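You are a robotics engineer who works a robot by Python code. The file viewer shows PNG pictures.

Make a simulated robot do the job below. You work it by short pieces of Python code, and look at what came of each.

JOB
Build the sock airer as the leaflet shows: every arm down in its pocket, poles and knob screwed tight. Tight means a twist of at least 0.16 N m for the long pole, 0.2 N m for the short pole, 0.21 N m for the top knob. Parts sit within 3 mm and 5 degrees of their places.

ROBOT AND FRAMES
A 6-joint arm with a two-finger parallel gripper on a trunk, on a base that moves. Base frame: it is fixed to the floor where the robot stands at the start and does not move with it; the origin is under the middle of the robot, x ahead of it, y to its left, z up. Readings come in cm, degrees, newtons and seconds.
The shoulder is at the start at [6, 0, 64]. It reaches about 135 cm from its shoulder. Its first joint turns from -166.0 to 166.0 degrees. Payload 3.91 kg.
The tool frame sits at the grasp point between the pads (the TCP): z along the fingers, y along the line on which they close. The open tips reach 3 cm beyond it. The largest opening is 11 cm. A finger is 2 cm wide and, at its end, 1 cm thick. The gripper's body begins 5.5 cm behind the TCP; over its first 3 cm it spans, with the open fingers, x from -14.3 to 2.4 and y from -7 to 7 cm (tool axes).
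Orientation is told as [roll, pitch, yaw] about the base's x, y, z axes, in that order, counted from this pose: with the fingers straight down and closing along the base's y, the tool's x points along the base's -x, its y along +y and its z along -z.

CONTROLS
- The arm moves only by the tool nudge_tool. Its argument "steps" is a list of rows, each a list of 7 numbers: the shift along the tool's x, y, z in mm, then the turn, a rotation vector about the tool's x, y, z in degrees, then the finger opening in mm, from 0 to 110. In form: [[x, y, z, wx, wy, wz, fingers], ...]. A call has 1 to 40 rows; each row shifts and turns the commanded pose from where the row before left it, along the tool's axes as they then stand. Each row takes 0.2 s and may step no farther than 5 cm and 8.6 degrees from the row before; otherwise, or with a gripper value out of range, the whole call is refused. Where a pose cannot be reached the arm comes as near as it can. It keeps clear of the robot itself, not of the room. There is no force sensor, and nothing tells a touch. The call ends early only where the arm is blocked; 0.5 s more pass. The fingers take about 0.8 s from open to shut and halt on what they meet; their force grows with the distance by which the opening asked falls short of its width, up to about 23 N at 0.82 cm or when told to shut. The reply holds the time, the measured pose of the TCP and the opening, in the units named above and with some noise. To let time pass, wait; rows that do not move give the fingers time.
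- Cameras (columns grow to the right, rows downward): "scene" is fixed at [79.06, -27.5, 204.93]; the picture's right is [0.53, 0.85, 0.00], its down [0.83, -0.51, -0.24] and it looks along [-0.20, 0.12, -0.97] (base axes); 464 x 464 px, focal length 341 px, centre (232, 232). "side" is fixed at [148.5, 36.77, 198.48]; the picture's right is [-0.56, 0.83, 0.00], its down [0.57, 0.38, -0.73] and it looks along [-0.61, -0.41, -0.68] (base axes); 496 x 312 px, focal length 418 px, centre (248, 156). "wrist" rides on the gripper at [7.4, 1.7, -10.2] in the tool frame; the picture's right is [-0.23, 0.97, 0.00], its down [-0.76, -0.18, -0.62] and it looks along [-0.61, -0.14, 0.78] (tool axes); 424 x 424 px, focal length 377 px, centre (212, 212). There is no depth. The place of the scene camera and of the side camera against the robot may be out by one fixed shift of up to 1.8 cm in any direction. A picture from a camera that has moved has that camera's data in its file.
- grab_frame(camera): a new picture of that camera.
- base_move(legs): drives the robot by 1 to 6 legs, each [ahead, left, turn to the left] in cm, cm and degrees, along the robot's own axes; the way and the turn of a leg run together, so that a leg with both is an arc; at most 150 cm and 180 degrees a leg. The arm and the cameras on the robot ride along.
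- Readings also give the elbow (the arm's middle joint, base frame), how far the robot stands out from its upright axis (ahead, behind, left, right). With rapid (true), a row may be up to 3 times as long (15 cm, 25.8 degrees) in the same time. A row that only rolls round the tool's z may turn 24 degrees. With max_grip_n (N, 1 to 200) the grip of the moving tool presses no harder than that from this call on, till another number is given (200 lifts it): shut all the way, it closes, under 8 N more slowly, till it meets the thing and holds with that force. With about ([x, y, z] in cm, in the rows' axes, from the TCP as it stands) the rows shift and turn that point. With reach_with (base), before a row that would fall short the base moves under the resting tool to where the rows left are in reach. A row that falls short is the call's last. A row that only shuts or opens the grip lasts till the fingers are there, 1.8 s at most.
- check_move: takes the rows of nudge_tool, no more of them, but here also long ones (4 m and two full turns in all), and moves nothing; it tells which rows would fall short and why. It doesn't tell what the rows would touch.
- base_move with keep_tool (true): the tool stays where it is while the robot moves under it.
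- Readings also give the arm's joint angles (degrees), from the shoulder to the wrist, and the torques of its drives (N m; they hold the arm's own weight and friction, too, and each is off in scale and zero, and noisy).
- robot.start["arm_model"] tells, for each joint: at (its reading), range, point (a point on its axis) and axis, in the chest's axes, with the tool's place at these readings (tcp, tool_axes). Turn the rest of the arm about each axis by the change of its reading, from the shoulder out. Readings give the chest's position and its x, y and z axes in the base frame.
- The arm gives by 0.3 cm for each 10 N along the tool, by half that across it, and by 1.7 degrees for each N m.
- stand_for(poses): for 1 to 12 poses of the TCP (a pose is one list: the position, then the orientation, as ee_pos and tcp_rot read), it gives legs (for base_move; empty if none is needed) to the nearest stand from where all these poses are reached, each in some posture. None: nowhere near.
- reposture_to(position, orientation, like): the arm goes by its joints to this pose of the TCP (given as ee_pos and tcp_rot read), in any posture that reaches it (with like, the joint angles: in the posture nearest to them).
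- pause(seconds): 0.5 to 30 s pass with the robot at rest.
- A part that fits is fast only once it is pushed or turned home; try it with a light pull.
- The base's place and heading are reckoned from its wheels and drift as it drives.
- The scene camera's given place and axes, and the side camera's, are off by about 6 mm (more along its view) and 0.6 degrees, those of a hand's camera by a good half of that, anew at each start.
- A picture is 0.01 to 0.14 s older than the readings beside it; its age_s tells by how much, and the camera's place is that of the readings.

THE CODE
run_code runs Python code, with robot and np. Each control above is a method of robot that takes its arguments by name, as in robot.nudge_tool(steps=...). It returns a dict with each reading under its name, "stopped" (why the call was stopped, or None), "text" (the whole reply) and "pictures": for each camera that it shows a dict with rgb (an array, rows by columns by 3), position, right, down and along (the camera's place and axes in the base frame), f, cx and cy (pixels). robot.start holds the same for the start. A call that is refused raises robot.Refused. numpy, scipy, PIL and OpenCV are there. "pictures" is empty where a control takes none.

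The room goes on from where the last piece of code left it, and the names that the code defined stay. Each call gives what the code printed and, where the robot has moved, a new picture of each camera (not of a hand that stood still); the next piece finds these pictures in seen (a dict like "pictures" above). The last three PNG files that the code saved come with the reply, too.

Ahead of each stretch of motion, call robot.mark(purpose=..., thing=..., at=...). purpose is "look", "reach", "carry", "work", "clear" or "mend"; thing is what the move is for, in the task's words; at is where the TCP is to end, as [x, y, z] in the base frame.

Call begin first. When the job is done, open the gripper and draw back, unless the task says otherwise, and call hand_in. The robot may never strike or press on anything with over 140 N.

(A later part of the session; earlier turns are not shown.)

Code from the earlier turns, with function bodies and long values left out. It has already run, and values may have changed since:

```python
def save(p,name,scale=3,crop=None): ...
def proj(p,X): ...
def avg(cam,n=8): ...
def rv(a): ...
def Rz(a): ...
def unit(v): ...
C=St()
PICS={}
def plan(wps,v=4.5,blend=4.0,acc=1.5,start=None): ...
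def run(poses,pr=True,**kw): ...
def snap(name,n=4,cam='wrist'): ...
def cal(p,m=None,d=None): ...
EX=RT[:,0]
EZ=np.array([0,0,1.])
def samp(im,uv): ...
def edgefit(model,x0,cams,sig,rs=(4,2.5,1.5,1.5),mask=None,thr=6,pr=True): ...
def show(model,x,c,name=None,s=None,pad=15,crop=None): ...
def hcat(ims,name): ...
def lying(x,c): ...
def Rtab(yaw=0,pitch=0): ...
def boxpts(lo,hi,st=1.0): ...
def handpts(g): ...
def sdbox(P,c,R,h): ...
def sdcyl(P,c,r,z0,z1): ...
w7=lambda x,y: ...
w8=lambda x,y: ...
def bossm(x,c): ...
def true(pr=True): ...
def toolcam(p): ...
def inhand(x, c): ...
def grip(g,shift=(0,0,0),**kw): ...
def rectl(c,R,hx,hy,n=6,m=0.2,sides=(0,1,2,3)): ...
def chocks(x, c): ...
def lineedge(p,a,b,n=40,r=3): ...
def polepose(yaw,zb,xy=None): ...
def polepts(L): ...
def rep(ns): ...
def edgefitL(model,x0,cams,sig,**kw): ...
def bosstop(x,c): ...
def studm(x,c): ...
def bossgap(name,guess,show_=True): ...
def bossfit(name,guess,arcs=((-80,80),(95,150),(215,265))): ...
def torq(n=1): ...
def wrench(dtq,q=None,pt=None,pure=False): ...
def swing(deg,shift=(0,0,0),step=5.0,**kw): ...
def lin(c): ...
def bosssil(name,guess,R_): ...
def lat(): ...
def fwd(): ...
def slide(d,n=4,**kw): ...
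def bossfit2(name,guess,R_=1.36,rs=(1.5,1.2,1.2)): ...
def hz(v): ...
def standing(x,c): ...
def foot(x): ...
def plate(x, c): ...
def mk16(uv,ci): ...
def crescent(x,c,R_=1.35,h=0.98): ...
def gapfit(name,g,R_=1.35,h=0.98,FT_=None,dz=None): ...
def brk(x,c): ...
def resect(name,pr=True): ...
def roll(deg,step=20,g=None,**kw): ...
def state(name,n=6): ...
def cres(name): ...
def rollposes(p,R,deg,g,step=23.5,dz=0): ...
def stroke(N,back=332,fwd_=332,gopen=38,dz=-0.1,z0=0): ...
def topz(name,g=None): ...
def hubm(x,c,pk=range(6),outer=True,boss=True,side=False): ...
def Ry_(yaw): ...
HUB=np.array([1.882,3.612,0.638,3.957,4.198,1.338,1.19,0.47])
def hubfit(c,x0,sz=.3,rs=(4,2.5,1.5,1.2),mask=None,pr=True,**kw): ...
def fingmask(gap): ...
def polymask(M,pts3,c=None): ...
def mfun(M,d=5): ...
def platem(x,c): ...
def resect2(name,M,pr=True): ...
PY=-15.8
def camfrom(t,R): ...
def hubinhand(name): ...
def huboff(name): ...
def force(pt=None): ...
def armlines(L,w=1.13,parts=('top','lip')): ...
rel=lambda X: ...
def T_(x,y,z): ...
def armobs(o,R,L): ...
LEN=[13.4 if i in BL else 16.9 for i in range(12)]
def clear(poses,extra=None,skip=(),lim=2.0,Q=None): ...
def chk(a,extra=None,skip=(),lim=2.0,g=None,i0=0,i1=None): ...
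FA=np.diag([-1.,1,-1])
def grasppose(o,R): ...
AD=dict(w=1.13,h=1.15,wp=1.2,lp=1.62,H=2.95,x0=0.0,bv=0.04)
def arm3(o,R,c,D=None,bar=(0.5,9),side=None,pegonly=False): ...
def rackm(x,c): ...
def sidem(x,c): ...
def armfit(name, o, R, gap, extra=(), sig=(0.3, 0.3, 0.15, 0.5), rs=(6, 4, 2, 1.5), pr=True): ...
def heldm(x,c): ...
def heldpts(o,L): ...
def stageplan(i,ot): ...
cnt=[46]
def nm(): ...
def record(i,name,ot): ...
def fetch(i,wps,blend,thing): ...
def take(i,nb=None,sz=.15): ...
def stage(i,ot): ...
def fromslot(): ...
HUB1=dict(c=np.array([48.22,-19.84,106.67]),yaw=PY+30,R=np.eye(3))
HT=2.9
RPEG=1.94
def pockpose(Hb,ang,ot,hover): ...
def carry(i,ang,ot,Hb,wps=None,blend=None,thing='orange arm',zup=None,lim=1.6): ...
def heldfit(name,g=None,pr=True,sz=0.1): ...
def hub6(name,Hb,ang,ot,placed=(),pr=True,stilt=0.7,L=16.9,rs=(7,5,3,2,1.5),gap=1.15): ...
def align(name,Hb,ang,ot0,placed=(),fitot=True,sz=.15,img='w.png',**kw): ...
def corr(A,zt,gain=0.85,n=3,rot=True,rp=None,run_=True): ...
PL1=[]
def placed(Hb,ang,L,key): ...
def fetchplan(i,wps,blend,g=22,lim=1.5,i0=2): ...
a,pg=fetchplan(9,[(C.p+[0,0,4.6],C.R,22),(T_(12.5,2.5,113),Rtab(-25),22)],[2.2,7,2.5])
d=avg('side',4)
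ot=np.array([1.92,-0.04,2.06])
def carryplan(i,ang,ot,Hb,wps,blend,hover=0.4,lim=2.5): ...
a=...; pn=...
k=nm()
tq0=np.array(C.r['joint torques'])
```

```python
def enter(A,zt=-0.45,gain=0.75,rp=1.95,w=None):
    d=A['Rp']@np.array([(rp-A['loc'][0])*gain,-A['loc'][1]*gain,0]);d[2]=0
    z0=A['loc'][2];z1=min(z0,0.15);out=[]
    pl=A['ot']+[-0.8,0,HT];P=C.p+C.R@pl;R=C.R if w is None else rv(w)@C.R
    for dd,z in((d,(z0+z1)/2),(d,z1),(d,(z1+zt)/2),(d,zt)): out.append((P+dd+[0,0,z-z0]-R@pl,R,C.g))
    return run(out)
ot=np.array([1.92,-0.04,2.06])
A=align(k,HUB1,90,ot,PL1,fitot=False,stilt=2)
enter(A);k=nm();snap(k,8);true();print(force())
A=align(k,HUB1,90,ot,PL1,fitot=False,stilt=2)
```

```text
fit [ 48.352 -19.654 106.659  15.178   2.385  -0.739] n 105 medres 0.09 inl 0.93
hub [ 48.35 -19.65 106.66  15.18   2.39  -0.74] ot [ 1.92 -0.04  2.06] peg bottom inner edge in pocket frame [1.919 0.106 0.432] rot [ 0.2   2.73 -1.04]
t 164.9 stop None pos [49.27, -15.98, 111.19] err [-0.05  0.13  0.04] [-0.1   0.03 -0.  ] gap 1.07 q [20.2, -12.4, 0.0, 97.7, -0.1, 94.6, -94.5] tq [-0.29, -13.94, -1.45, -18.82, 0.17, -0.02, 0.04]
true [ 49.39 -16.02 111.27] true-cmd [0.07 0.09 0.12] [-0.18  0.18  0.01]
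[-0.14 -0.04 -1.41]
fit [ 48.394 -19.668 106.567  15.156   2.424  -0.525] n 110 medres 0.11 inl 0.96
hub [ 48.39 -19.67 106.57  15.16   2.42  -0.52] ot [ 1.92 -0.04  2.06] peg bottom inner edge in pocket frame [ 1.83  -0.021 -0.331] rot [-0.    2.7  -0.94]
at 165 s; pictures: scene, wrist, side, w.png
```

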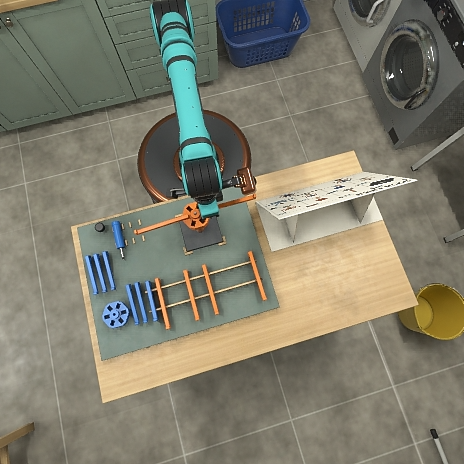

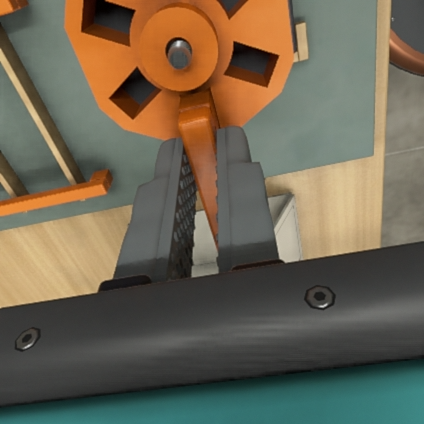

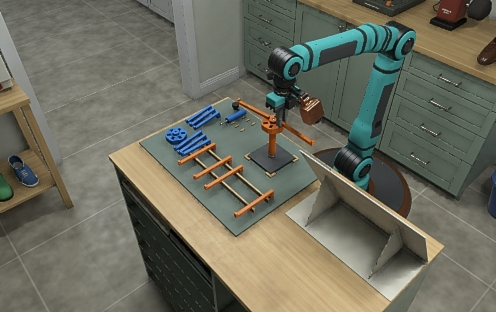

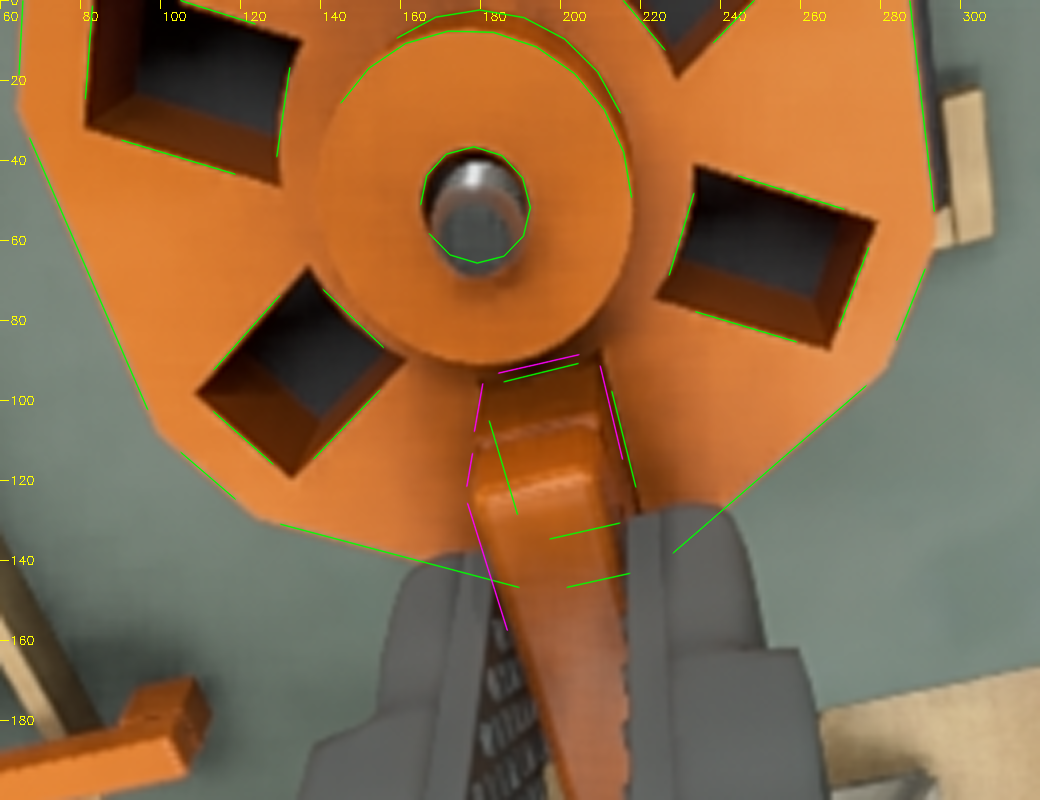

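```python
def home(A,out=0.0,extra=0.08,tan=0.0):
    e=Rz(0)@A['Rp'][:,0];e=unit([e[0],e[1],0]);t=np.cross(EZ,e)
    dz=-(HT-AD['h'])-A['loc'][2]-extra
    return slide(e*out+t*tan+[0,0,dz],3)
home(A,0.17,0.2);k=nm();snap(k,8);true();print(force())
A=align(k,HUB1,90,ot,PL1,fitot=False,stilt=2)
```

```text
t 165.8 stop None pos [49.45, -15.9, 109.89] err [0.09 0.05 0.34] [-0.22 -0.04  0.  ] gap 1.07 q [20.0, -12.6, 0.0, 99.3, -0.1, 93.1, -94.3] tq [-0.62, -9.29, -1.29, -15.63, 0.23, 0.04, 0.06]
true [ 49.31 -15.92 109.8 ] true-cmd [-0.04  0.03  0.25] [-0.19  0.1   0.06]
[-0.35 -0.2   5.25]
fit [ 48.284 -19.596 106.505  14.552  -0.719   0.159] n 118 medres 0.14 inl 0.92
hub [ 48.28 -19.6  106.5   14.55  -0.72   0.16] ot [ 1.92 -0.04  2.06] peg bottom inner edge in pocket frame [ 1.901 -0.039 -1.632] rot [ 0.09 -0.52 -0.29]
at 166 s; pictures: scene, wrist, side, w.png
```

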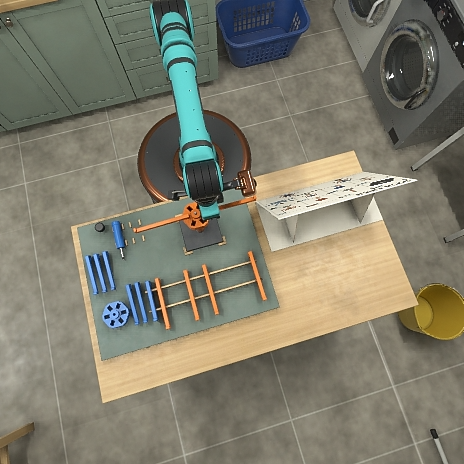

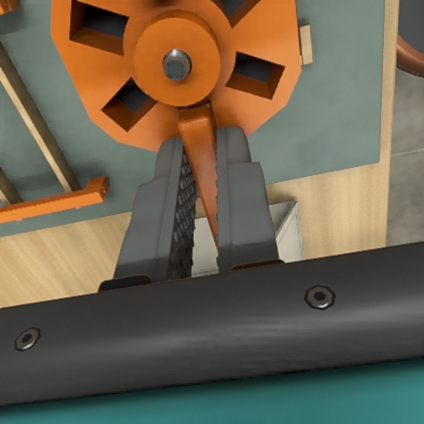

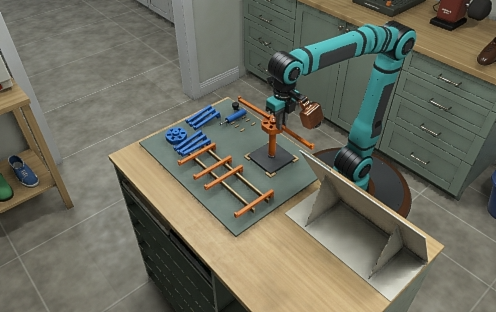

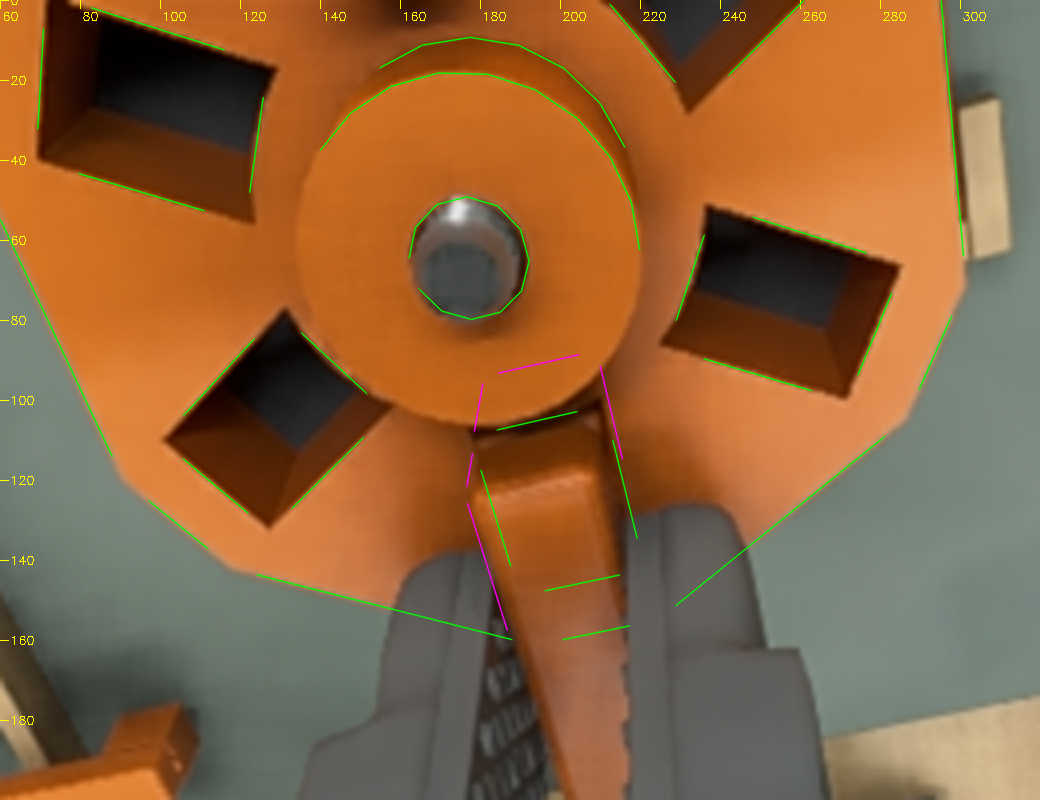

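```python
placed(HUB1,90,16.9,'o90');PL1.append(90)
def nextarm(i,wps,blend,thing='orange arm',**kw):
    g0=C.g;C.g=22
    try: a,pg=fetchplan(i,wps,blend,**kw)
    finally: C.g=g0
    return a,pg
def donext(i,a,pg,thing='orange arm',**kw):
    robot.mark(purpose='clear',thing=thing,at=(C.p+[0,0,4]).round(1).tolist())
    grip(22)
    robot.mark(purpose='reach',thing=thing,at=pg.round(1).tolist())
    run(a);ot=take(i,**kw);hcat([C.im,C.im2],'w.png');return ot
a,pg=nextarm(4,[(C.p+[0,0,4.8],C.R,22),(T_(12.5,-4.5,113.5),Rtab(22),22)],[2.2,7,2.5])
print([rel(p).tolist() for p,R,g in a])
```

```text
sim 16 ok True min [ 20.2 -12.2   0.   84.   -0.   78.6 -94.4] max [ 30.5   3.7   0.   98.1  -0.   97.4 -15.4] end [ 30.5   3.7   0.   97.6  -0.   78.6 -15.4] maxstep 7.200000000000003
clear {('fing', 'a4'): (0.96, 13)}
[[0.1, 4.05, 110.9], [0.18, 3.99, 113.36], [1.19, 3.3, 114.27], [2.65, 2.29, 114.17], [4.11, 1.28, 114.07], [5.57, 0.27, 113.97], [7.03, -0.73, 113.87], [8.49, -1.74, 113.77], [9.96, -2.75, 113.67], [11.33, -3.78, 113.12], [12.46, -4.87, 111.28], [13.34, -6.03, 108.13], [14.04, -7.24, 103.97], [14.63, -8.3, 100.11], [14.76, -8.52, 97.45], [14.76, -8.52, 96.1]]
at 166 s; pictures: none, as the robot has not moved
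```

```python
ot=donext(4,a,pg);print(ot)
ot=np.array([ot[0],-0.04,2.08])+[-0.36*(2.08-ot[2]),0,0]
a,pn=carryplan(4,-150,ot,HUB1,lambda pn,Rn:[(C.p+[0,0,5]+EX*0.4,C.R,0),(T_(12.5,-7.5,114),Rtab(-22),0),(T_(3,-5,114.6),Rtab(-95),0),(pn+[0,0,2.2],Rn@rv([0,0,-4]),0)],[2.5,7,10,2])
print(len(a),[rel(p).tolist() for p,R,g in a])
```

```text
t 166.5 stop None pos [49.43, -15.76, 109.7] err [0.07 0.19 0.15] [-0.19  0.05 -0.  ] gap 2.21 q [19.9, -12.5, 0.0, 99.5, -0.2, 93.0, -94.2] tq [0.85, -13.39, -0.95, -17.66, 0.19, 0.11, 0.0]
t 170.4 stop None pos [60.42, -31.82, 96.35] err [0.18 0.08 0.25] [ 0.1  -0.03  0.2 ] gap 2.21 q [30.4, 3.2, 0.0, 97.8, 0.1, 78.8, -15.7] tq [-0.04, -29.84, -1.38, -19.7, 0.0, -0.2, 0.11]
fit [ 0.179 -0.061 -0.213  0.096] n 114 medres 0.26 inl 0.86
in tool [2.   0.02 3.96]
t 171.8 stop None pos [60.23, -31.87, 94.37] err [ 0.1  -0.02  0.23] [ 0.1  -0.03  0.2 ] gap 1.09 q [30.5, 3.4, 0.0, 99.6, 0.1, 76.8, -15.7] tq [1.6, -28.12, -1.38, -18.41, 0.1, 0.05, 0.01]
fit [1.934 0.001 2.009 0.    0.   ] n 31 medres 0.17 inl 0.84
[1.93413643 0.00082936 2.00879598]
sim 23 ok True min [ 28.4 -14.3   0.   82.1  -0.   77.9 -15.4] max [ 30.5   3.8   0.   98.7  -0.   97.8 137.4] end [ 28.4 -14.3   0.   98.7  -0.   95.6 137.4] maxstep 8.399999999999991
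clear {('held', 'rail'): (2.05, 0), ('held', 'o-90'): (0.91, 21), ('held', 'pole'): (1.11, 17), ('held', 'hub1'): (0.37, 21), ('fing', 'hub1'): (2.35, 21), ('fing', 'o-90'): (1.63, 21)}
23 [[14.74, -8.51, 95.41], [14.9, -8.49, 97.96], [14.59, -8.33, 101.75], [13.83, -8.03, 106.19], [13.04, -7.73, 110.2], [12.16, -7.44, 112.81], [11.19, -7.16, 114.02], [10.14, -6.88, 114.15], [9.09, -6.6, 114.22], [8.04, -6.33, 114.28], [6.99, -6.05, 114.35], [5.94, -5.77, 114.41], [4.89, -5.49, 114.48], [3.85, -5.17, 114.52], [2.83, -4.81, 114.53], [1.82, -4.4, 114.52], [0.82, -3.94, 114.48], [-0.16, -3.46, 114.42], [-1.15, -2.98, 114.37], [-2.14, -2.5, 114.32], [-2.98, -2.09, 114.27], [-3.32, -1.93, 113.3], [-3.32, -1.93, 112.05]]
at 172 s; pictures: scene, wrist, side, w.png
```

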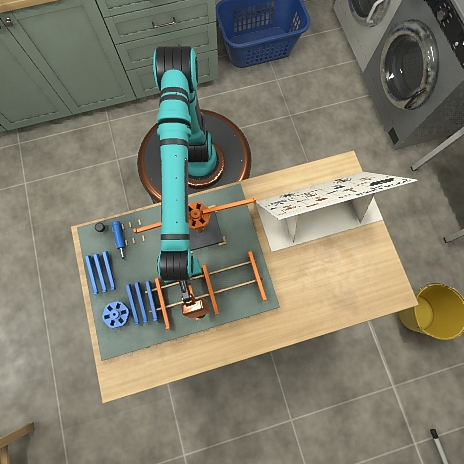

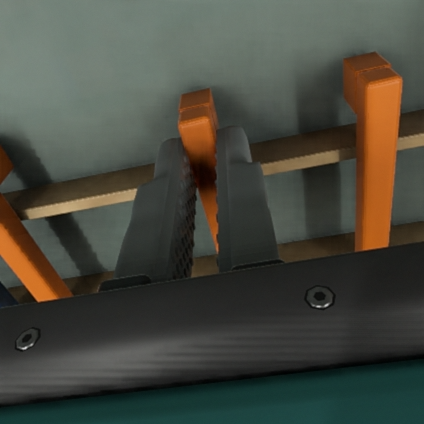

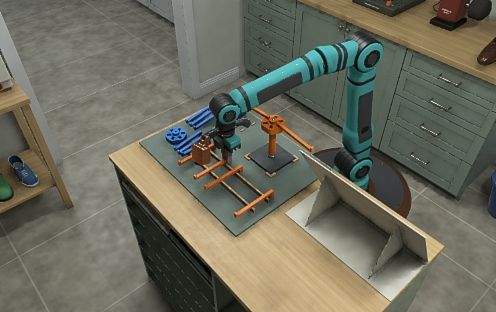

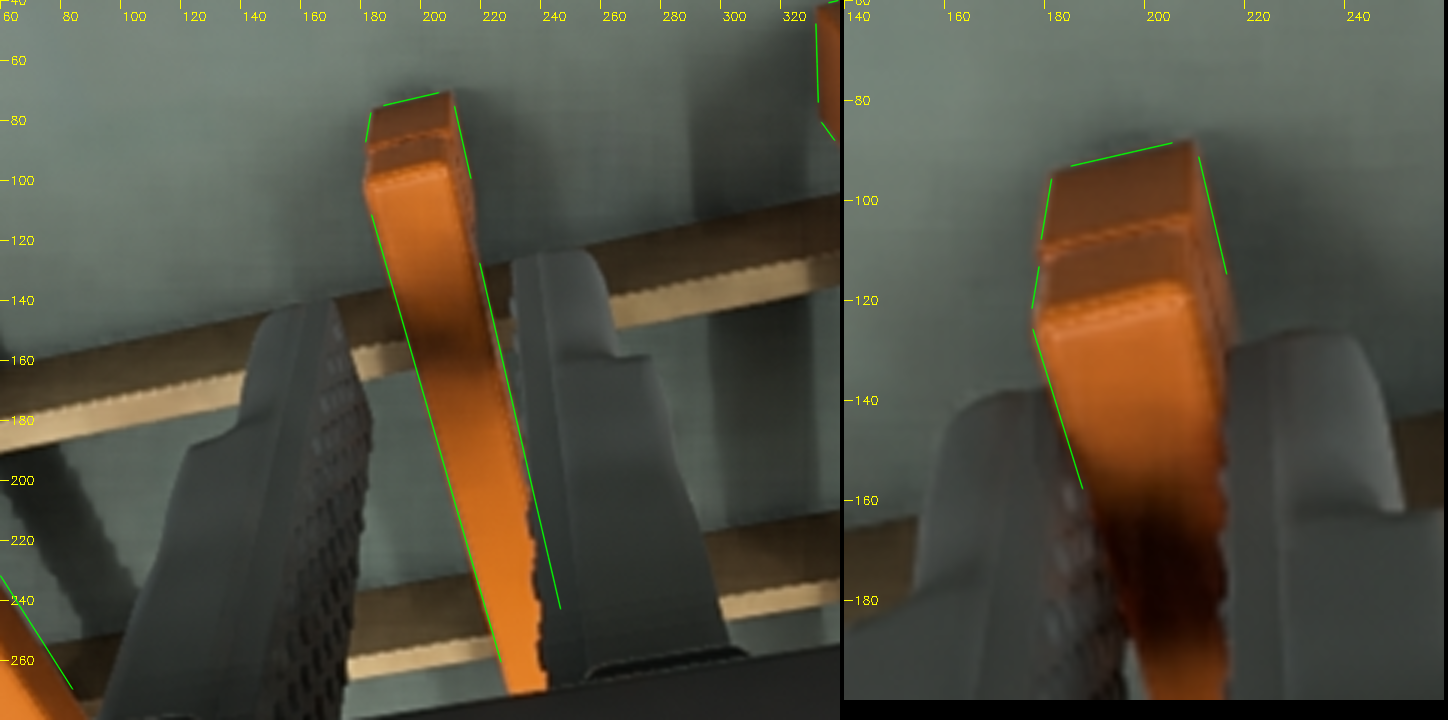

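```python
ot[1]=-0.02
def docarry(a,pn,Hb,ang,ot,PL,thing='orange arm',**kw):
    global tq0
    robot.mark(purpose='carry',thing=thing,at=(pn-[0,0,2.1]).round(1).tolist())
    run(a);true();k=nm();snap(k,8);tq0=np.array(C.r['joint torques'])
    return align(k,Hb,ang,ot,PL,fitot=False,stilt=2,**kw)
def look(Hb,ang,ot,PL,**kw):
    k=nm();snap(k,8);true(False);print('F',force());return align(k,Hb,ang,ot,PL,fitot=False,stilt=2,**kw)
A=docarry(a,pn,HUB1,-150,ot,PL1)
```

```text
t 176.9 stop None pos [44.26, -20.67, 112.25] err [-0.24  0.15  0.2 ] [-0.12  0.07  0.6 ] gap 1.09 q [28.3, -14.7, 0.0, 98.6, -0.1, 96.0, 137.0] tq [-0.62, -10.99, -1.03, -18.56, -0.13, 0.11, 0.0]
true [ 44.37 -20.72 112.24] true-cmd [-0.13  0.11  0.19] [-0.1  -0.09  0.45]
fit [ 48.149 -19.767 106.428  14.357   0.007   0.045] n 64 medres 0.12 inl 0.92
hub [ 48.15 -19.77 106.43  14.36   0.01   0.04] ot [ 1.91 -0.02  2.08] peg bottom inner edge in pocket frame [ 1.982 -0.037  0.831] rot [0.14 0.1  0.29]
at 177 s; pictures: scene, wrist, side, w.png
```

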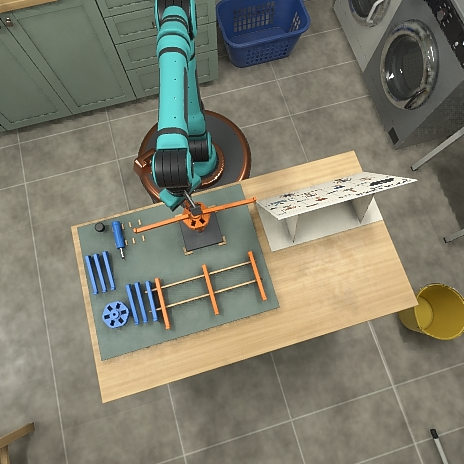

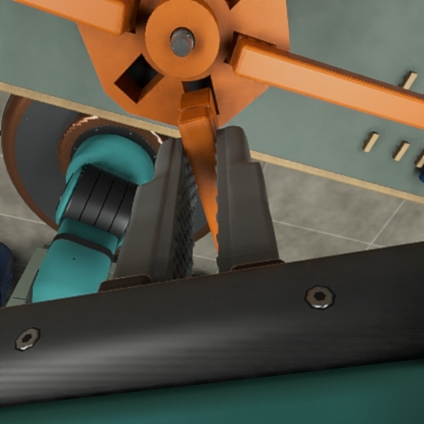

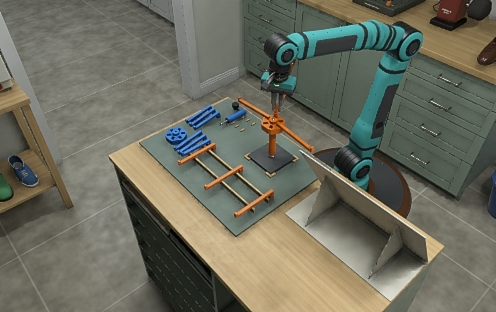

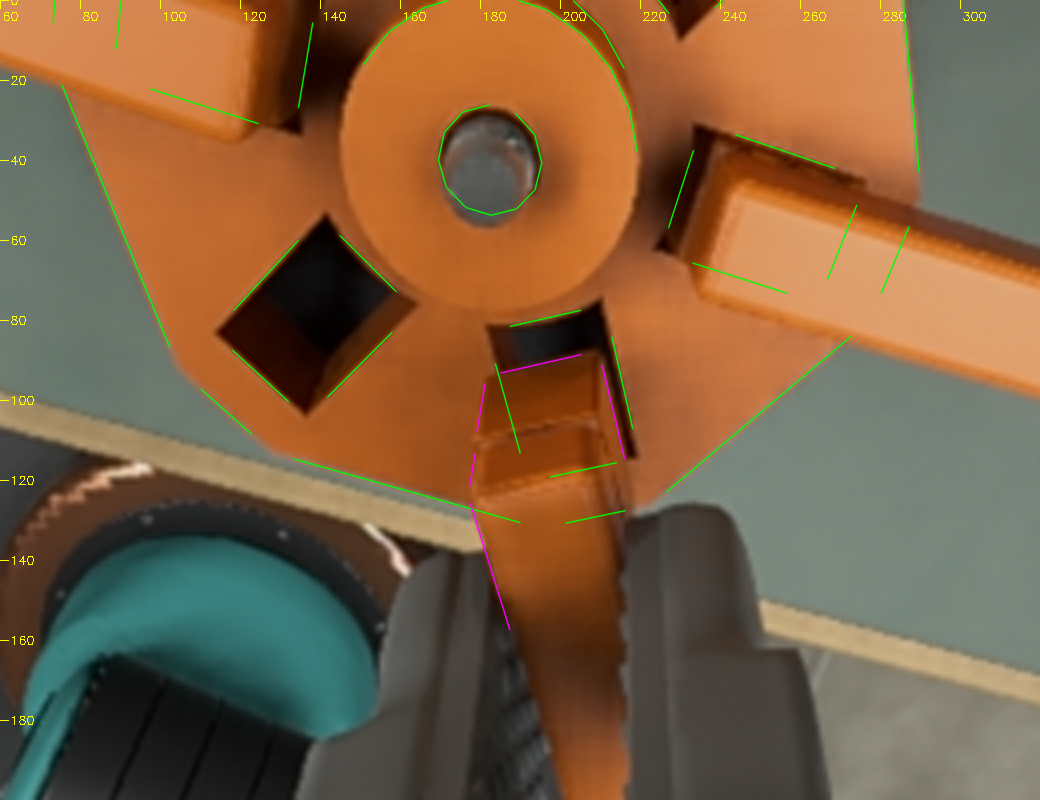

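```python
def insert(A,Hb,ang,ot,PL,out=0.0,extra=0.1,rp=1.93,**kw):
    enter(A,rp=rp);A=look(Hb,ang,ot,PL,**kw);F=force()
    if F[2]>4 or A['loc'][2]>-0.22: print('NOT IN');return A
    home(A,out+0.5*(rp-A['loc'][0]),extra);return look(Hb,ang,ot,PL,**kw)
A=insert(A,HUB1,-150,ot,PL1)
```

```text
t 178.0 stop None pos [44.51, -20.63, 111.08] err [-0.03  0.21  0.31] [-0.02  0.1  -0.1 ] gap 1.09 q [28.2, -14.8, 0.0, 100.1, -0.1, 94.6, 137.5] tq [-0.27, -11.11, -1.21, -18.23, -0.13, 0.08, 0.1]
F [-0.02  0.09  0.45]
fit [ 48.177 -19.679 106.41   14.419  -0.007   0.099] n 67 medres 0.1 inl 0.91
hub [ 48.18 -19.68 106.41  14.42  -0.01   0.1 ] ot [ 1.91 -0.02  2.08] peg bottom inner edge in pocket frame [ 1.866  0.025 -0.575] rot [ 0.13  0.09 -0.24]
t 178.9 stop None pos [44.53, -20.68, 109.88] err [0.02 0.17 0.37] [ 0.   0.  -0.1] gap 1.09 q [28.4, -14.9, 0.0, 101.3, -0.1, 93.5, 137.3] tq [0.96, -10.13, -1.41, -17.99, -0.29, 0.13, 0.06]
F [0.41 0.76 1.21]
fit [ 48.078 -19.799 106.466  15.68    0.154   0.012] n 69 medres 0.1 inl 0.94
hub [ 48.08 -19.8  106.47  15.68   0.15   0.01] ot [ 1.91 -0.02  2.08] peg bottom inner edge in pocket frame [ 1.936  0.053 -1.613] rot [ 0.28  0.01 -1.39]
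at 179 s; pictures: scene, wrist, side, w.png
```

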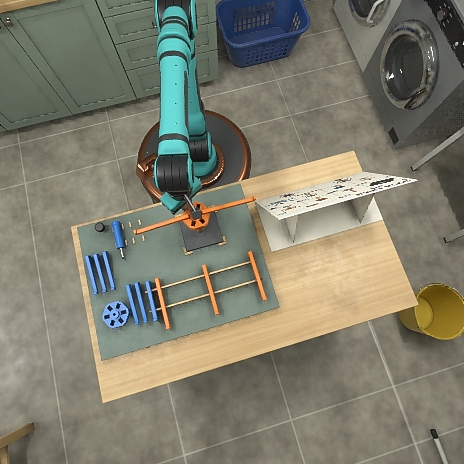

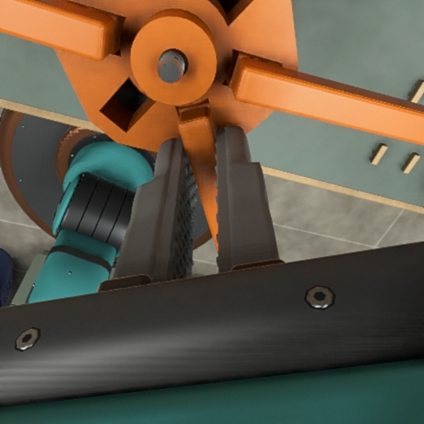

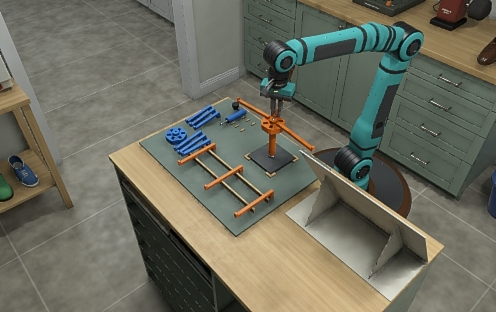

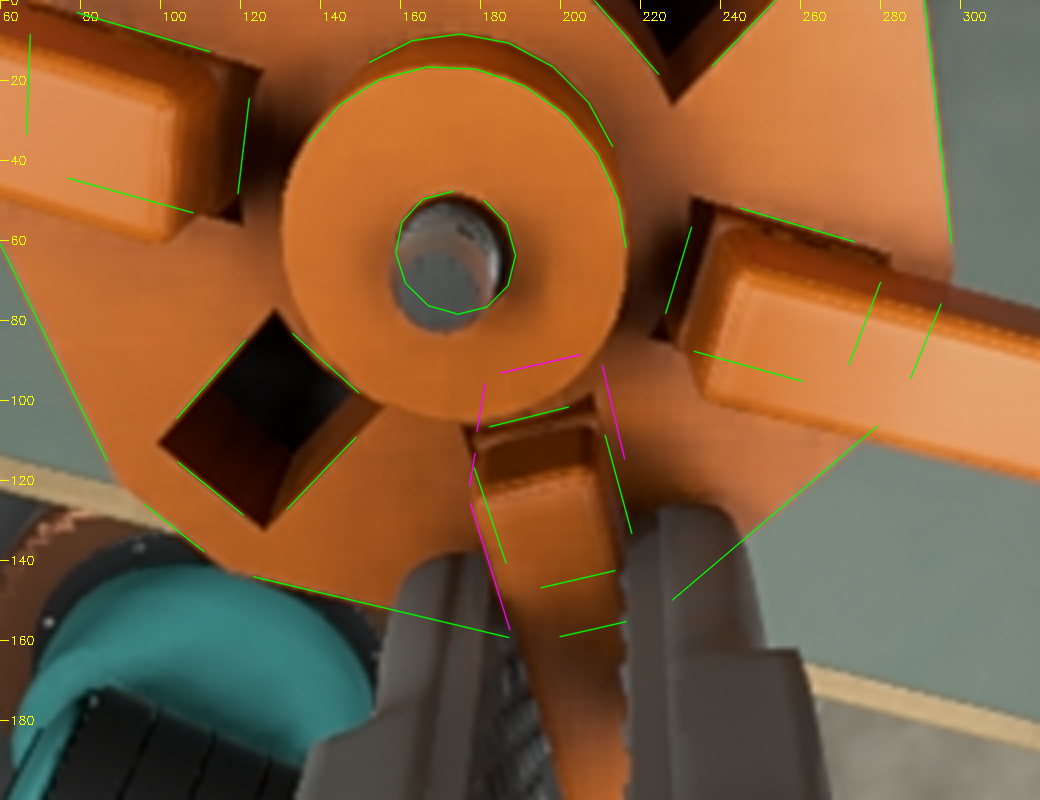

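```python
slide([0,0,-0.14],1);print(force())
placed(HUB1,-150,16.9,'o-150');PL1.append(-150)
a,pg=nextarm(6,[(C.p+[0,0,4.8],C.R,22),(T_(12.5,-2.2,113.8),Rtab(-22),22)],[2.2,7,2.5])
print([rel(p).tolist() for p,R,g in a])
ot=donext(6,a,pg);print(ot)
def fixot(ot): return np.array([ot[0]-0.36*(2.1-ot[2]),-0.025,2.1])
ot=fixot(ot)
a,pn=carryplan(6,150,ot,HUB1,lambda pn,Rn:[(C.p+[0,0,5]+EX*0.4,C.R,0),(T_(12.5,-1.5,114),Rtab(22),0),(T_(2.5,1.6,114.7),Rtab(95),0),(pn+[0,0,2.4],Rn@rv([0,0,4]),0)],[2.5,7,10,2],lim=3.5)
print(len(a),[rel(p).tolist() for p,R,g in a])
```

```text
t 179.1 stop None pos [44.53, -20.67, 109.87] err [0.02 0.18 0.5 ] [-0.12  0.07 -0.1 ] gap 1.09 q [28.4, -14.9, 0.0, 101.3, -0.1, 93.4, 137.3] tq [-0.34, -9.33, -1.2, -16.15, -0.12, 0.06, 0.07]
[-0.17  0.11  4.31]
sim 23 ok True min [ 24.8 -14.5   0.   83.5  -0.   78.4  -9.7] max [ 28.5   2.4   0.  100.2  -0.   97.7 137.3] end [24.8  2.4  0.  99.2 -0.  78.4 -9.7] maxstep 8.100000000000001
clear {('cam', 'hub1'): (1.37, 20), ('fing', 'a6'): (0.96, 20)}
[[-3.3, -1.95, 110.77], [-3.24, -1.95, 113.28], [-2.52, -1.96, 114.16], [-1.51, -1.98, 114.13], [-0.51, -1.99, 114.11], [0.5, -2.01, 114.08], [1.5, -2.02, 114.06], [2.51, -2.04, 114.04], [3.52, -2.06, 114.01], [4.52, -2.07, 113.99], [5.53, -2.09, 113.97], [6.53, -2.1, 113.94], [7.54, -2.12, 113.92], [8.55, -2.14, 113.89], [9.55, -2.15, 113.87], [10.56, -2.17, 113.85], [11.55, -2.18, 113.56], [12.45, -2.19, 111.92], [13.26, -2.18, 108.8], [13.98, -2.16, 104.42], [14.62, -2.14, 100.28], [14.76, -2.14, 97.5], [14.76, -2.14, 96.1]]
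t 179.8 stop None pos [44.48, -20.79, 109.63] err [-0.03  0.06  0.26] [-0.02  0.1  -0.1 ] gap 2.22 q [28.4, -14.9, 0.0, 101.5, -0.1, 93.3, 137.3] tq [0.42, -9.44, -1.08, -16.22, -0.39, -0.01, 0.12]
t 185.0 stop None pos [61.9, -25.51, 96.4] err [-0.    0.23  0.3 ] [-0.03 -0.1   0.2 ] gap 2.22 q [24.6, 1.7, 0.0, 99.3, 0.0, 78.8, -9.7] tq [0.89, -28.11, -1.4, -18.53, -0.06, -0.17, 0.08]
fit [ 0.249 -0.056 -0.043 -0.068] n 34 medres 0.12 inl 0.94
in tool [ 1.8  -0.08  4.22]
t 186.4 stop None pos [61.84, -25.76, 94.48] err [-0.08  0.05  0.6 ] [-0.03 -0.1   0.2 ] gap 1.1 q [24.8, 2.1, 0.0, 101.1, 0.0, 76.7, -9.9] tq [-0.13, -28.42, -1.88, -18.09, 0.13, -0.17, -0.01]
fit [ 1.879 -0.008  2.007  0.    -0.   ] n 31 medres 0.19 inl 0.9
[ 1.87861911 -0.00753882  2.00675844]
sim 23 ok True min [  23.   -14.9    0.    83.5   -0.    77.5 -157.7] max [24.8  2.6  0.  99.9 -0.  98.2 -9.7] end [  23.5  -14.9    0.    99.1   -0.    95.8 -157.7] maxstep 8.199999999999989
clear {('cam', 'hub1'): (1.72, 0), ('held', 'rail'): (1.69, 0), ('held', 'hub1'): (0.37, 21), ('fing', 'pole'): (2.47, 21), ('held', 'pole'): (0.97, 17), ('held', 'o-90'): (2.49, 15), ('held', 'o90'): (0.91, 21), ('held', 'o-150'): (0.91, 21), ('fing', 'o90'): (1.63, 21), ('fing', 'o-150'): (1.61, 21), ('fing', 'hub1'): (2.37, 21), ('fing', 'o-90'): (3.5, 21)}
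23 [[14.9, -2.2, 95.15], [15.06, -2.19, 97.68], [14.74, -2.08, 101.46], [13.95, -1.88, 105.89], [13.13, -1.66, 109.95], [12.22, -1.4, 112.67], [11.21, -1.1, 113.99], [10.11, -0.76, 114.17], [9.01, -0.42, 114.24], [7.91, -0.08, 114.32], [6.81, 0.27, 114.4], [5.7, 0.61, 114.48], [4.6, 0.94, 114.55], [3.54, 1.23, 114.61], [2.51, 1.45, 114.64], [1.52, 1.61, 114.64], [0.58, 1.7, 114.62], [-0.34, 1.75, 114.59], [-1.26, 1.8, 114.55], [-2.19, 1.85, 114.51], [-2.97, 1.89, 114.48], [-3.25, 1.9, 113.34], [-3.26, 1.9, 112.07]]
at 186 s; pictures: scene, wrist, side, w.png
```

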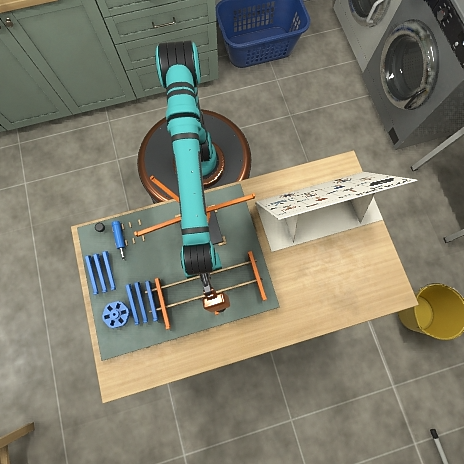

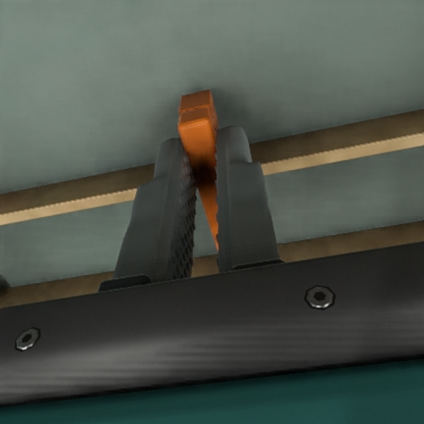

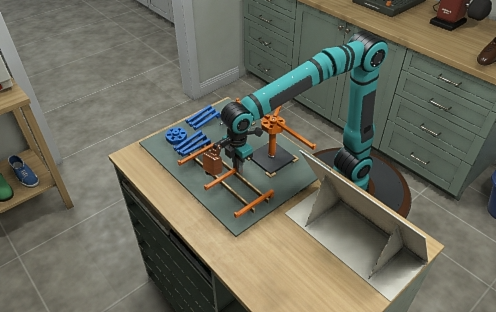

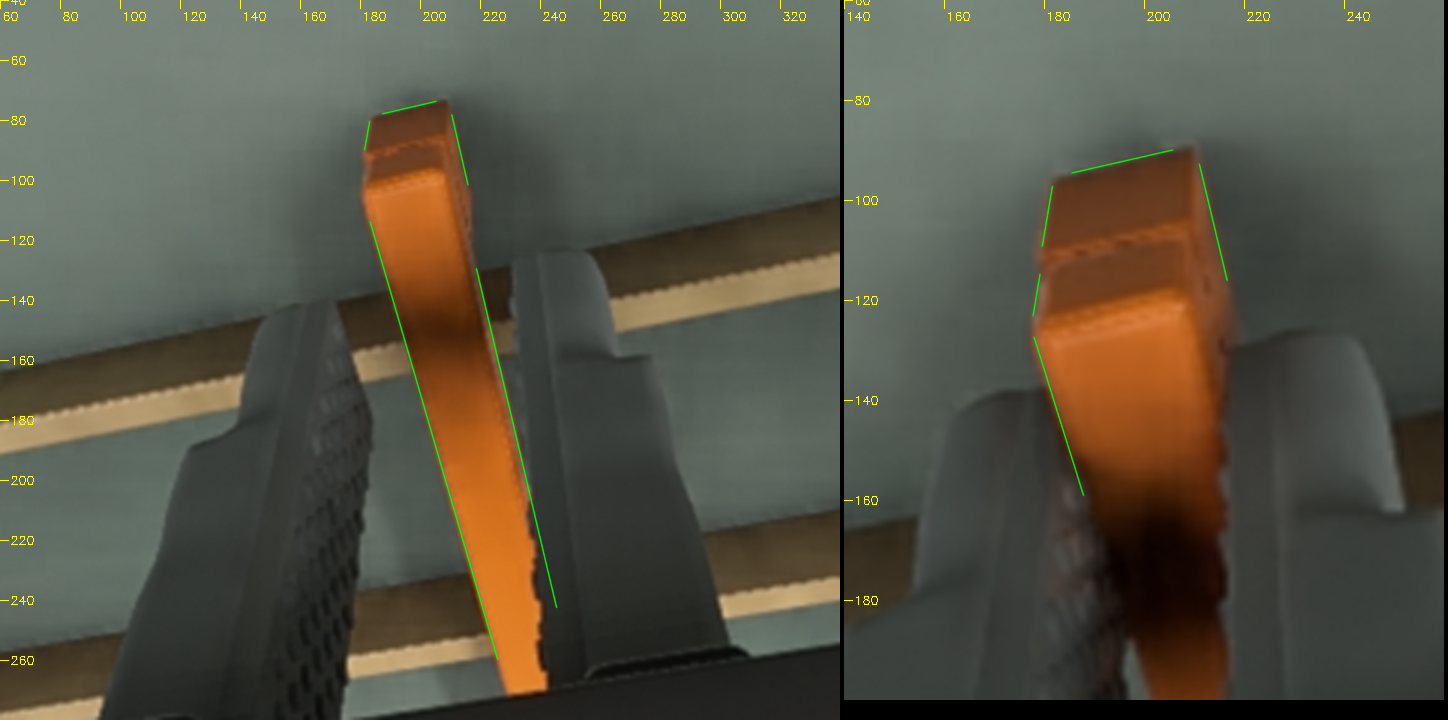

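```python
A=docarry(a,pn,HUB1,150,ot,PL1)
```

```text
t 191.8 stop None pos [45.51, -17.09, 112.37] err [-0.05  0.05  0.3 ] [0.14 0.14 0.3 ] gap 1.1 q [23.4, -15.1, 0.0, 98.8, 0.1, 96.3, -157.8] tq [0.76, -9.65, -1.51, -18.25, 0.09, 0.42, 0.21]
true [ 45.45 -17.12 112.42] true-cmd [-0.11  0.03  0.35] [ 0.   -0.01  0.15]
fit [ 48.125 -19.693 106.646  17.939   0.7    -2.385] n 64 medres 0.15 inl 0.94
hub [ 48.12 -19.69 106.65  17.94   0.7   -2.38] ot [ 1.85 -0.02  2.1 ] peg bottom inner edge in pocket frame [ 1.852 -0.062  0.815] rot [ 2.14 -1.23 -3.59]
at 192 s; pictures: scene, wrist, side, w.png
```

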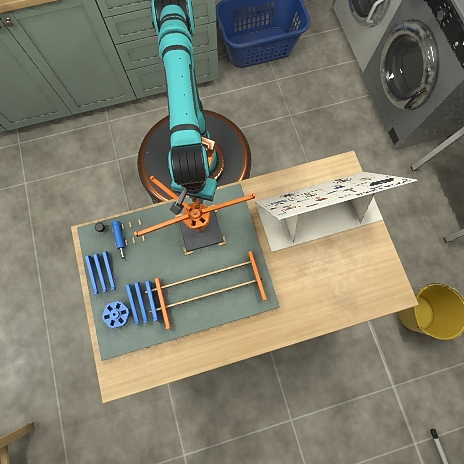

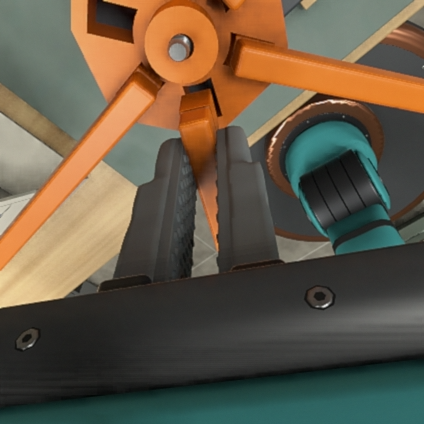

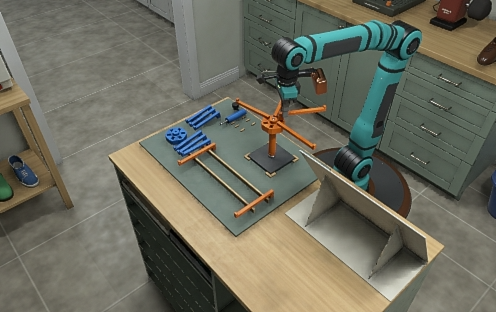

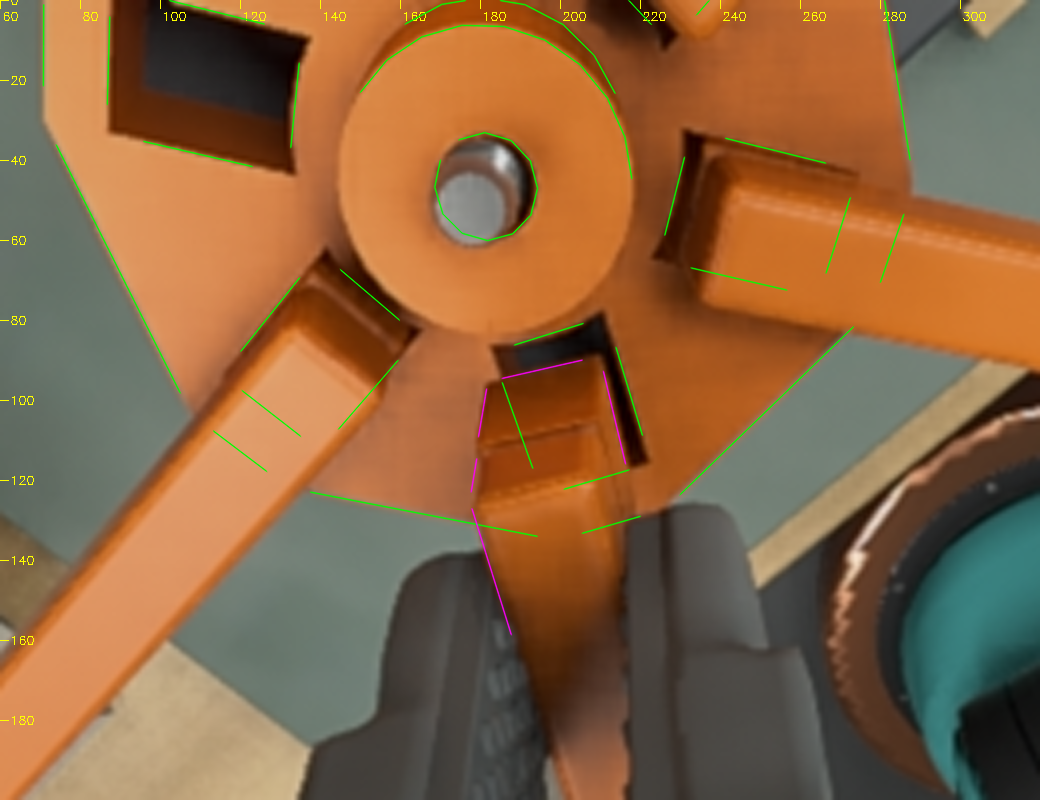

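```python
def enter(A,zt=-0.45,gain=0.8,rp=1.93,yawfix=True):
    c=A['c'];pl=A['ot']+[-0.8,0,HT];Pm=c['t']+c['R']@pl
    tgt=A['x'][:3]+A['Rp']@[rp+0.8,0,0]
    d=(tgt-Pm)*gain;z0=Pm[2]-tgt[2];d[2]=0;z1=min(z0,0.15);out=[]
    w=-A['er'][2] if yawfix and abs(A['er'][2])>1.2 else 0
    P=C.p+C.R@pl;R=Rz(w)@C.R
    for dd,z in((d,(z0+z1)/2),(d,z1),(d,(z1+zt)/2),(d,zt)): out.append((P+dd+[0,0,z-z0]-R@pl,R,C.g))
    print('enter d',d.round(2),'w',round(w,1),'z0',round(z0,2))
    return run(out)
def home(A,Hb,rp=1.93,extra=0.2,n=4,turn=True):
    c=A['c'];e=unit(A['Rp'][:,0]*[1,1,0])
    dz=-(HT-AD['h'])-A['loc'][2]-extra
    dy=Hb['yaw']-A['x'][3];dy=dy if turn and abs(dy)>0.7 else 0
    ax=C.p+(A['x'][:3]-c['t']);o=0.5*(rp-A['loc'][0])
    hy=dy-A['er'][2]
    print('home dz',round(dz,2),'turn',round(dy,1))
    return run([(ax+Rz(dy*f)@(C.p-ax+e*o*f)+[0,0,dz*f],Rz(dy*f)@C.R,C.g) for f in np.arange(1,n+1)/n])
def insert(A,Hb,ang,ot,PL,extra=0.22,rp=1.93,**kw):
    enter(A,rp=rp);A=look(Hb,ang,ot,PL,**kw);F=force()
    if F[2]>4 or A['loc'][2]>-0.22: print('NOT IN');return A
    home(A,Hb,rp,extra);return look(Hb,ang,ot,PL,**kw)
A=insert(A,HUB1,150,ot,PL1,rs=(10,7,5,3,2,1.5))
```

```text
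enter d [-0.08 -0.02  0.  ] w 3.6 z0 0.84
t 193.2 stop None pos [45.54, -17.08, 111.11] err [0.1  0.13 0.33] [ 0.07 -0.07 -0.09] gap 1.1 q [23.5, -15.3, 0.0, 100.4, 0.1, 95.0, -161.2] tq [-1.12, -9.99, -1.33, -19.28, 0.03, 0.25, 0.09]
F [-0.68  0.24 -1.67]
fit [ 48.272 -19.588 106.69   17.54    0.395  -0.706] n 61 medres 0.1 inl 0.97
hub [ 48.27 -19.59 106.69  17.54   0.4   -0.71] ot [ 1.85 -0.02  2.1 ] peg bottom inner edge in pocket frame [ 1.862  0.032 -0.54 ] rot [ 0.8  -0.27  0.1 ]
home dz -1.41 turn -3.3
t 194.4 stop None pos [45.51, -16.97, 109.76] err [-0.05  0.06  0.39] [0.07 0.21 0.05] gap 1.1 q [23.3, -15.5, 0.0, 101.9, 0.0, 93.8, -157.8] tq [0.27, -8.95, -0.65, -16.66, -0.08, 0.29, -0.04]
F [-0.18  0.7   2.73]
fit [ 48.117 -19.664 106.724  10.51   -1.112  -0.29 ] n 39 medres 0.3 inl 0.67
hub [ 48.12 -19.66 106.72  10.51  -1.11  -0.29] ot [ 1.85 -0.02  2.1 ] peg bottom inner edge in pocket frame [ 2.05   0.134 -1.915] rot [-0.34 -1.1   3.93]
at 194 s; pictures: scene, wrist, side, w.png
```

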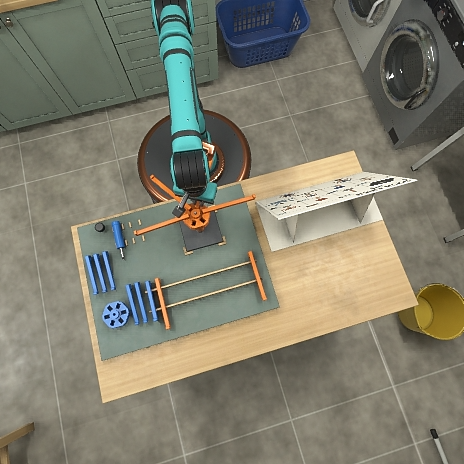

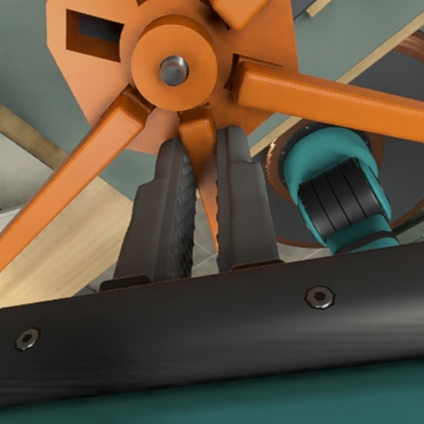

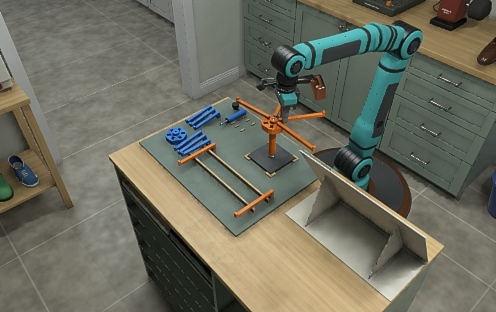

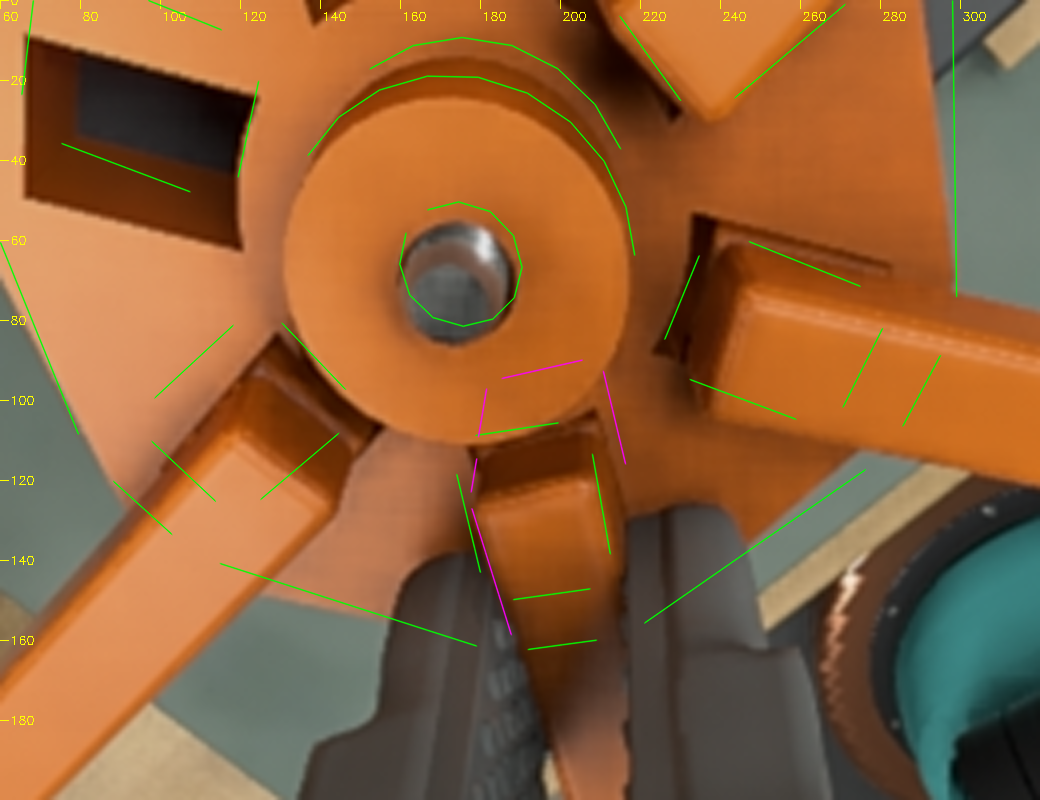

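```python
def escore(m,x,c,mask):
    im=np.asarray(c['rgb'],float);uv=[proj(c,l) for l in m(x,c)]
    tg=np.concatenate([np.gradient(l,axis=0) for l in uv]);uv=np.concatenate(uv)
    nr=np.stack([-tg[:,1],tg[:,0]],1);nr/=np.linalg.norm(nr,axis=1)[:,None]+1e-9
    ok=mask(uv,0)&(uv>2).all(1)&(uv<421).all(1)
    g=np.linalg.norm(samp(im,(uv+nr*0.8)[:,None])[:,0]-samp(im,(uv-nr*0.8)[:,None])[:,0],axis=1)
    return np.minimum(g[ok],20).mean()
LAST={}
def hub6(name,Hb,ang,ot,placed=(),pr=True,stilt=2,L=16.9,rs=(7,5,3,2,1.5),gap=1.15,held=True):
    c=cal(PICS[name]);M=fingmask(gap)
    if held: M=polymask(M,ot+boxpts([0,-.6,-2.9],[1.6,.6,0],2)@FA);M=polymask(M,ot+boxpts([0,-.6,-1.17],[9,.6,0],20)@FA)
    def m(x,c):
        Rt=rv([x[4],x[5],0]);return [l@Rt.T+x[:3] for l in hubm(np.r_[0,0,0,x[3],HUB],dict(position=c['position']-x[:3]))]
    def msk(x):
        M2=M.copy()
        for pa in placed:
            R=rv([x[4],x[5],0])@Rz(x[3]-Hb['yaw']+PY+pa);o=x[:3]+R@[RPEG,0,AD['h']]
            M2=polymask(M2,o+boxpts([0,-.6,-1.17],[4.0,.6,0],9)@R.T,c)
        return mfun(M2,4)
    best=[];rng=np.random.default_rng(0)
    x00=np.r_[Hb['c'],Hb['yaw'],0,0]
    starts=[x00]+[x00+rng.normal(size=6)*[.15,.15,.12,2.5,1,1] for i in range(9)]
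    if 'x' in LAST and abs(LAST['x'][2]-x00[2])<1: starts.append(LAST['x'])
    for x0 in starts:
        x=edgefitL(m,x0,[c],[.5,.5,.3,3,stilt,stilt],rs=rs,thr=0.5,mask=msk(x0),pr=False);best.append((escore(m,x,c,msk(x)),x))
    best.sort(key=lambda t:-t[0]);x=best[0][1]
    x=edgefitL(m,x,[c],[.5,.5,.3,3,stilt,stilt],rs=(2,1.5,1.2),thr=0.5,mask=msk(x),pr=pr);LAST['x']=x
    if pr: print('scores',[round(b[0],1) for b in best])
    return x,m,c
A=align('w%d'%cnt[0],HUB1,150,ot,PL1,fitot=False)
```

```text
fit [ 48.094 -19.486 106.551  16.898  -1.25   -1.825] n 62 medres 0.11 inl 0.97
scores [np.float64(20.0), np.float64(15.0), np.float64(12.2), np.float64(11.3), np.float64(11.1), np.float64(9.9), np.float64(8.1), np.float64(7.7), np.float64(7.4), np.float64(7.3)]
hub [ 48.09 -19.49 106.55  16.9   -1.25  -1.82] ot [ 1.85 -0.02  2.1 ] peg bottom inner edge in pocket frame [ 1.948  0.05  -1.704] rot [ 0.57 -2.28 -2.46]
at 194 s; pictures: w.png
```

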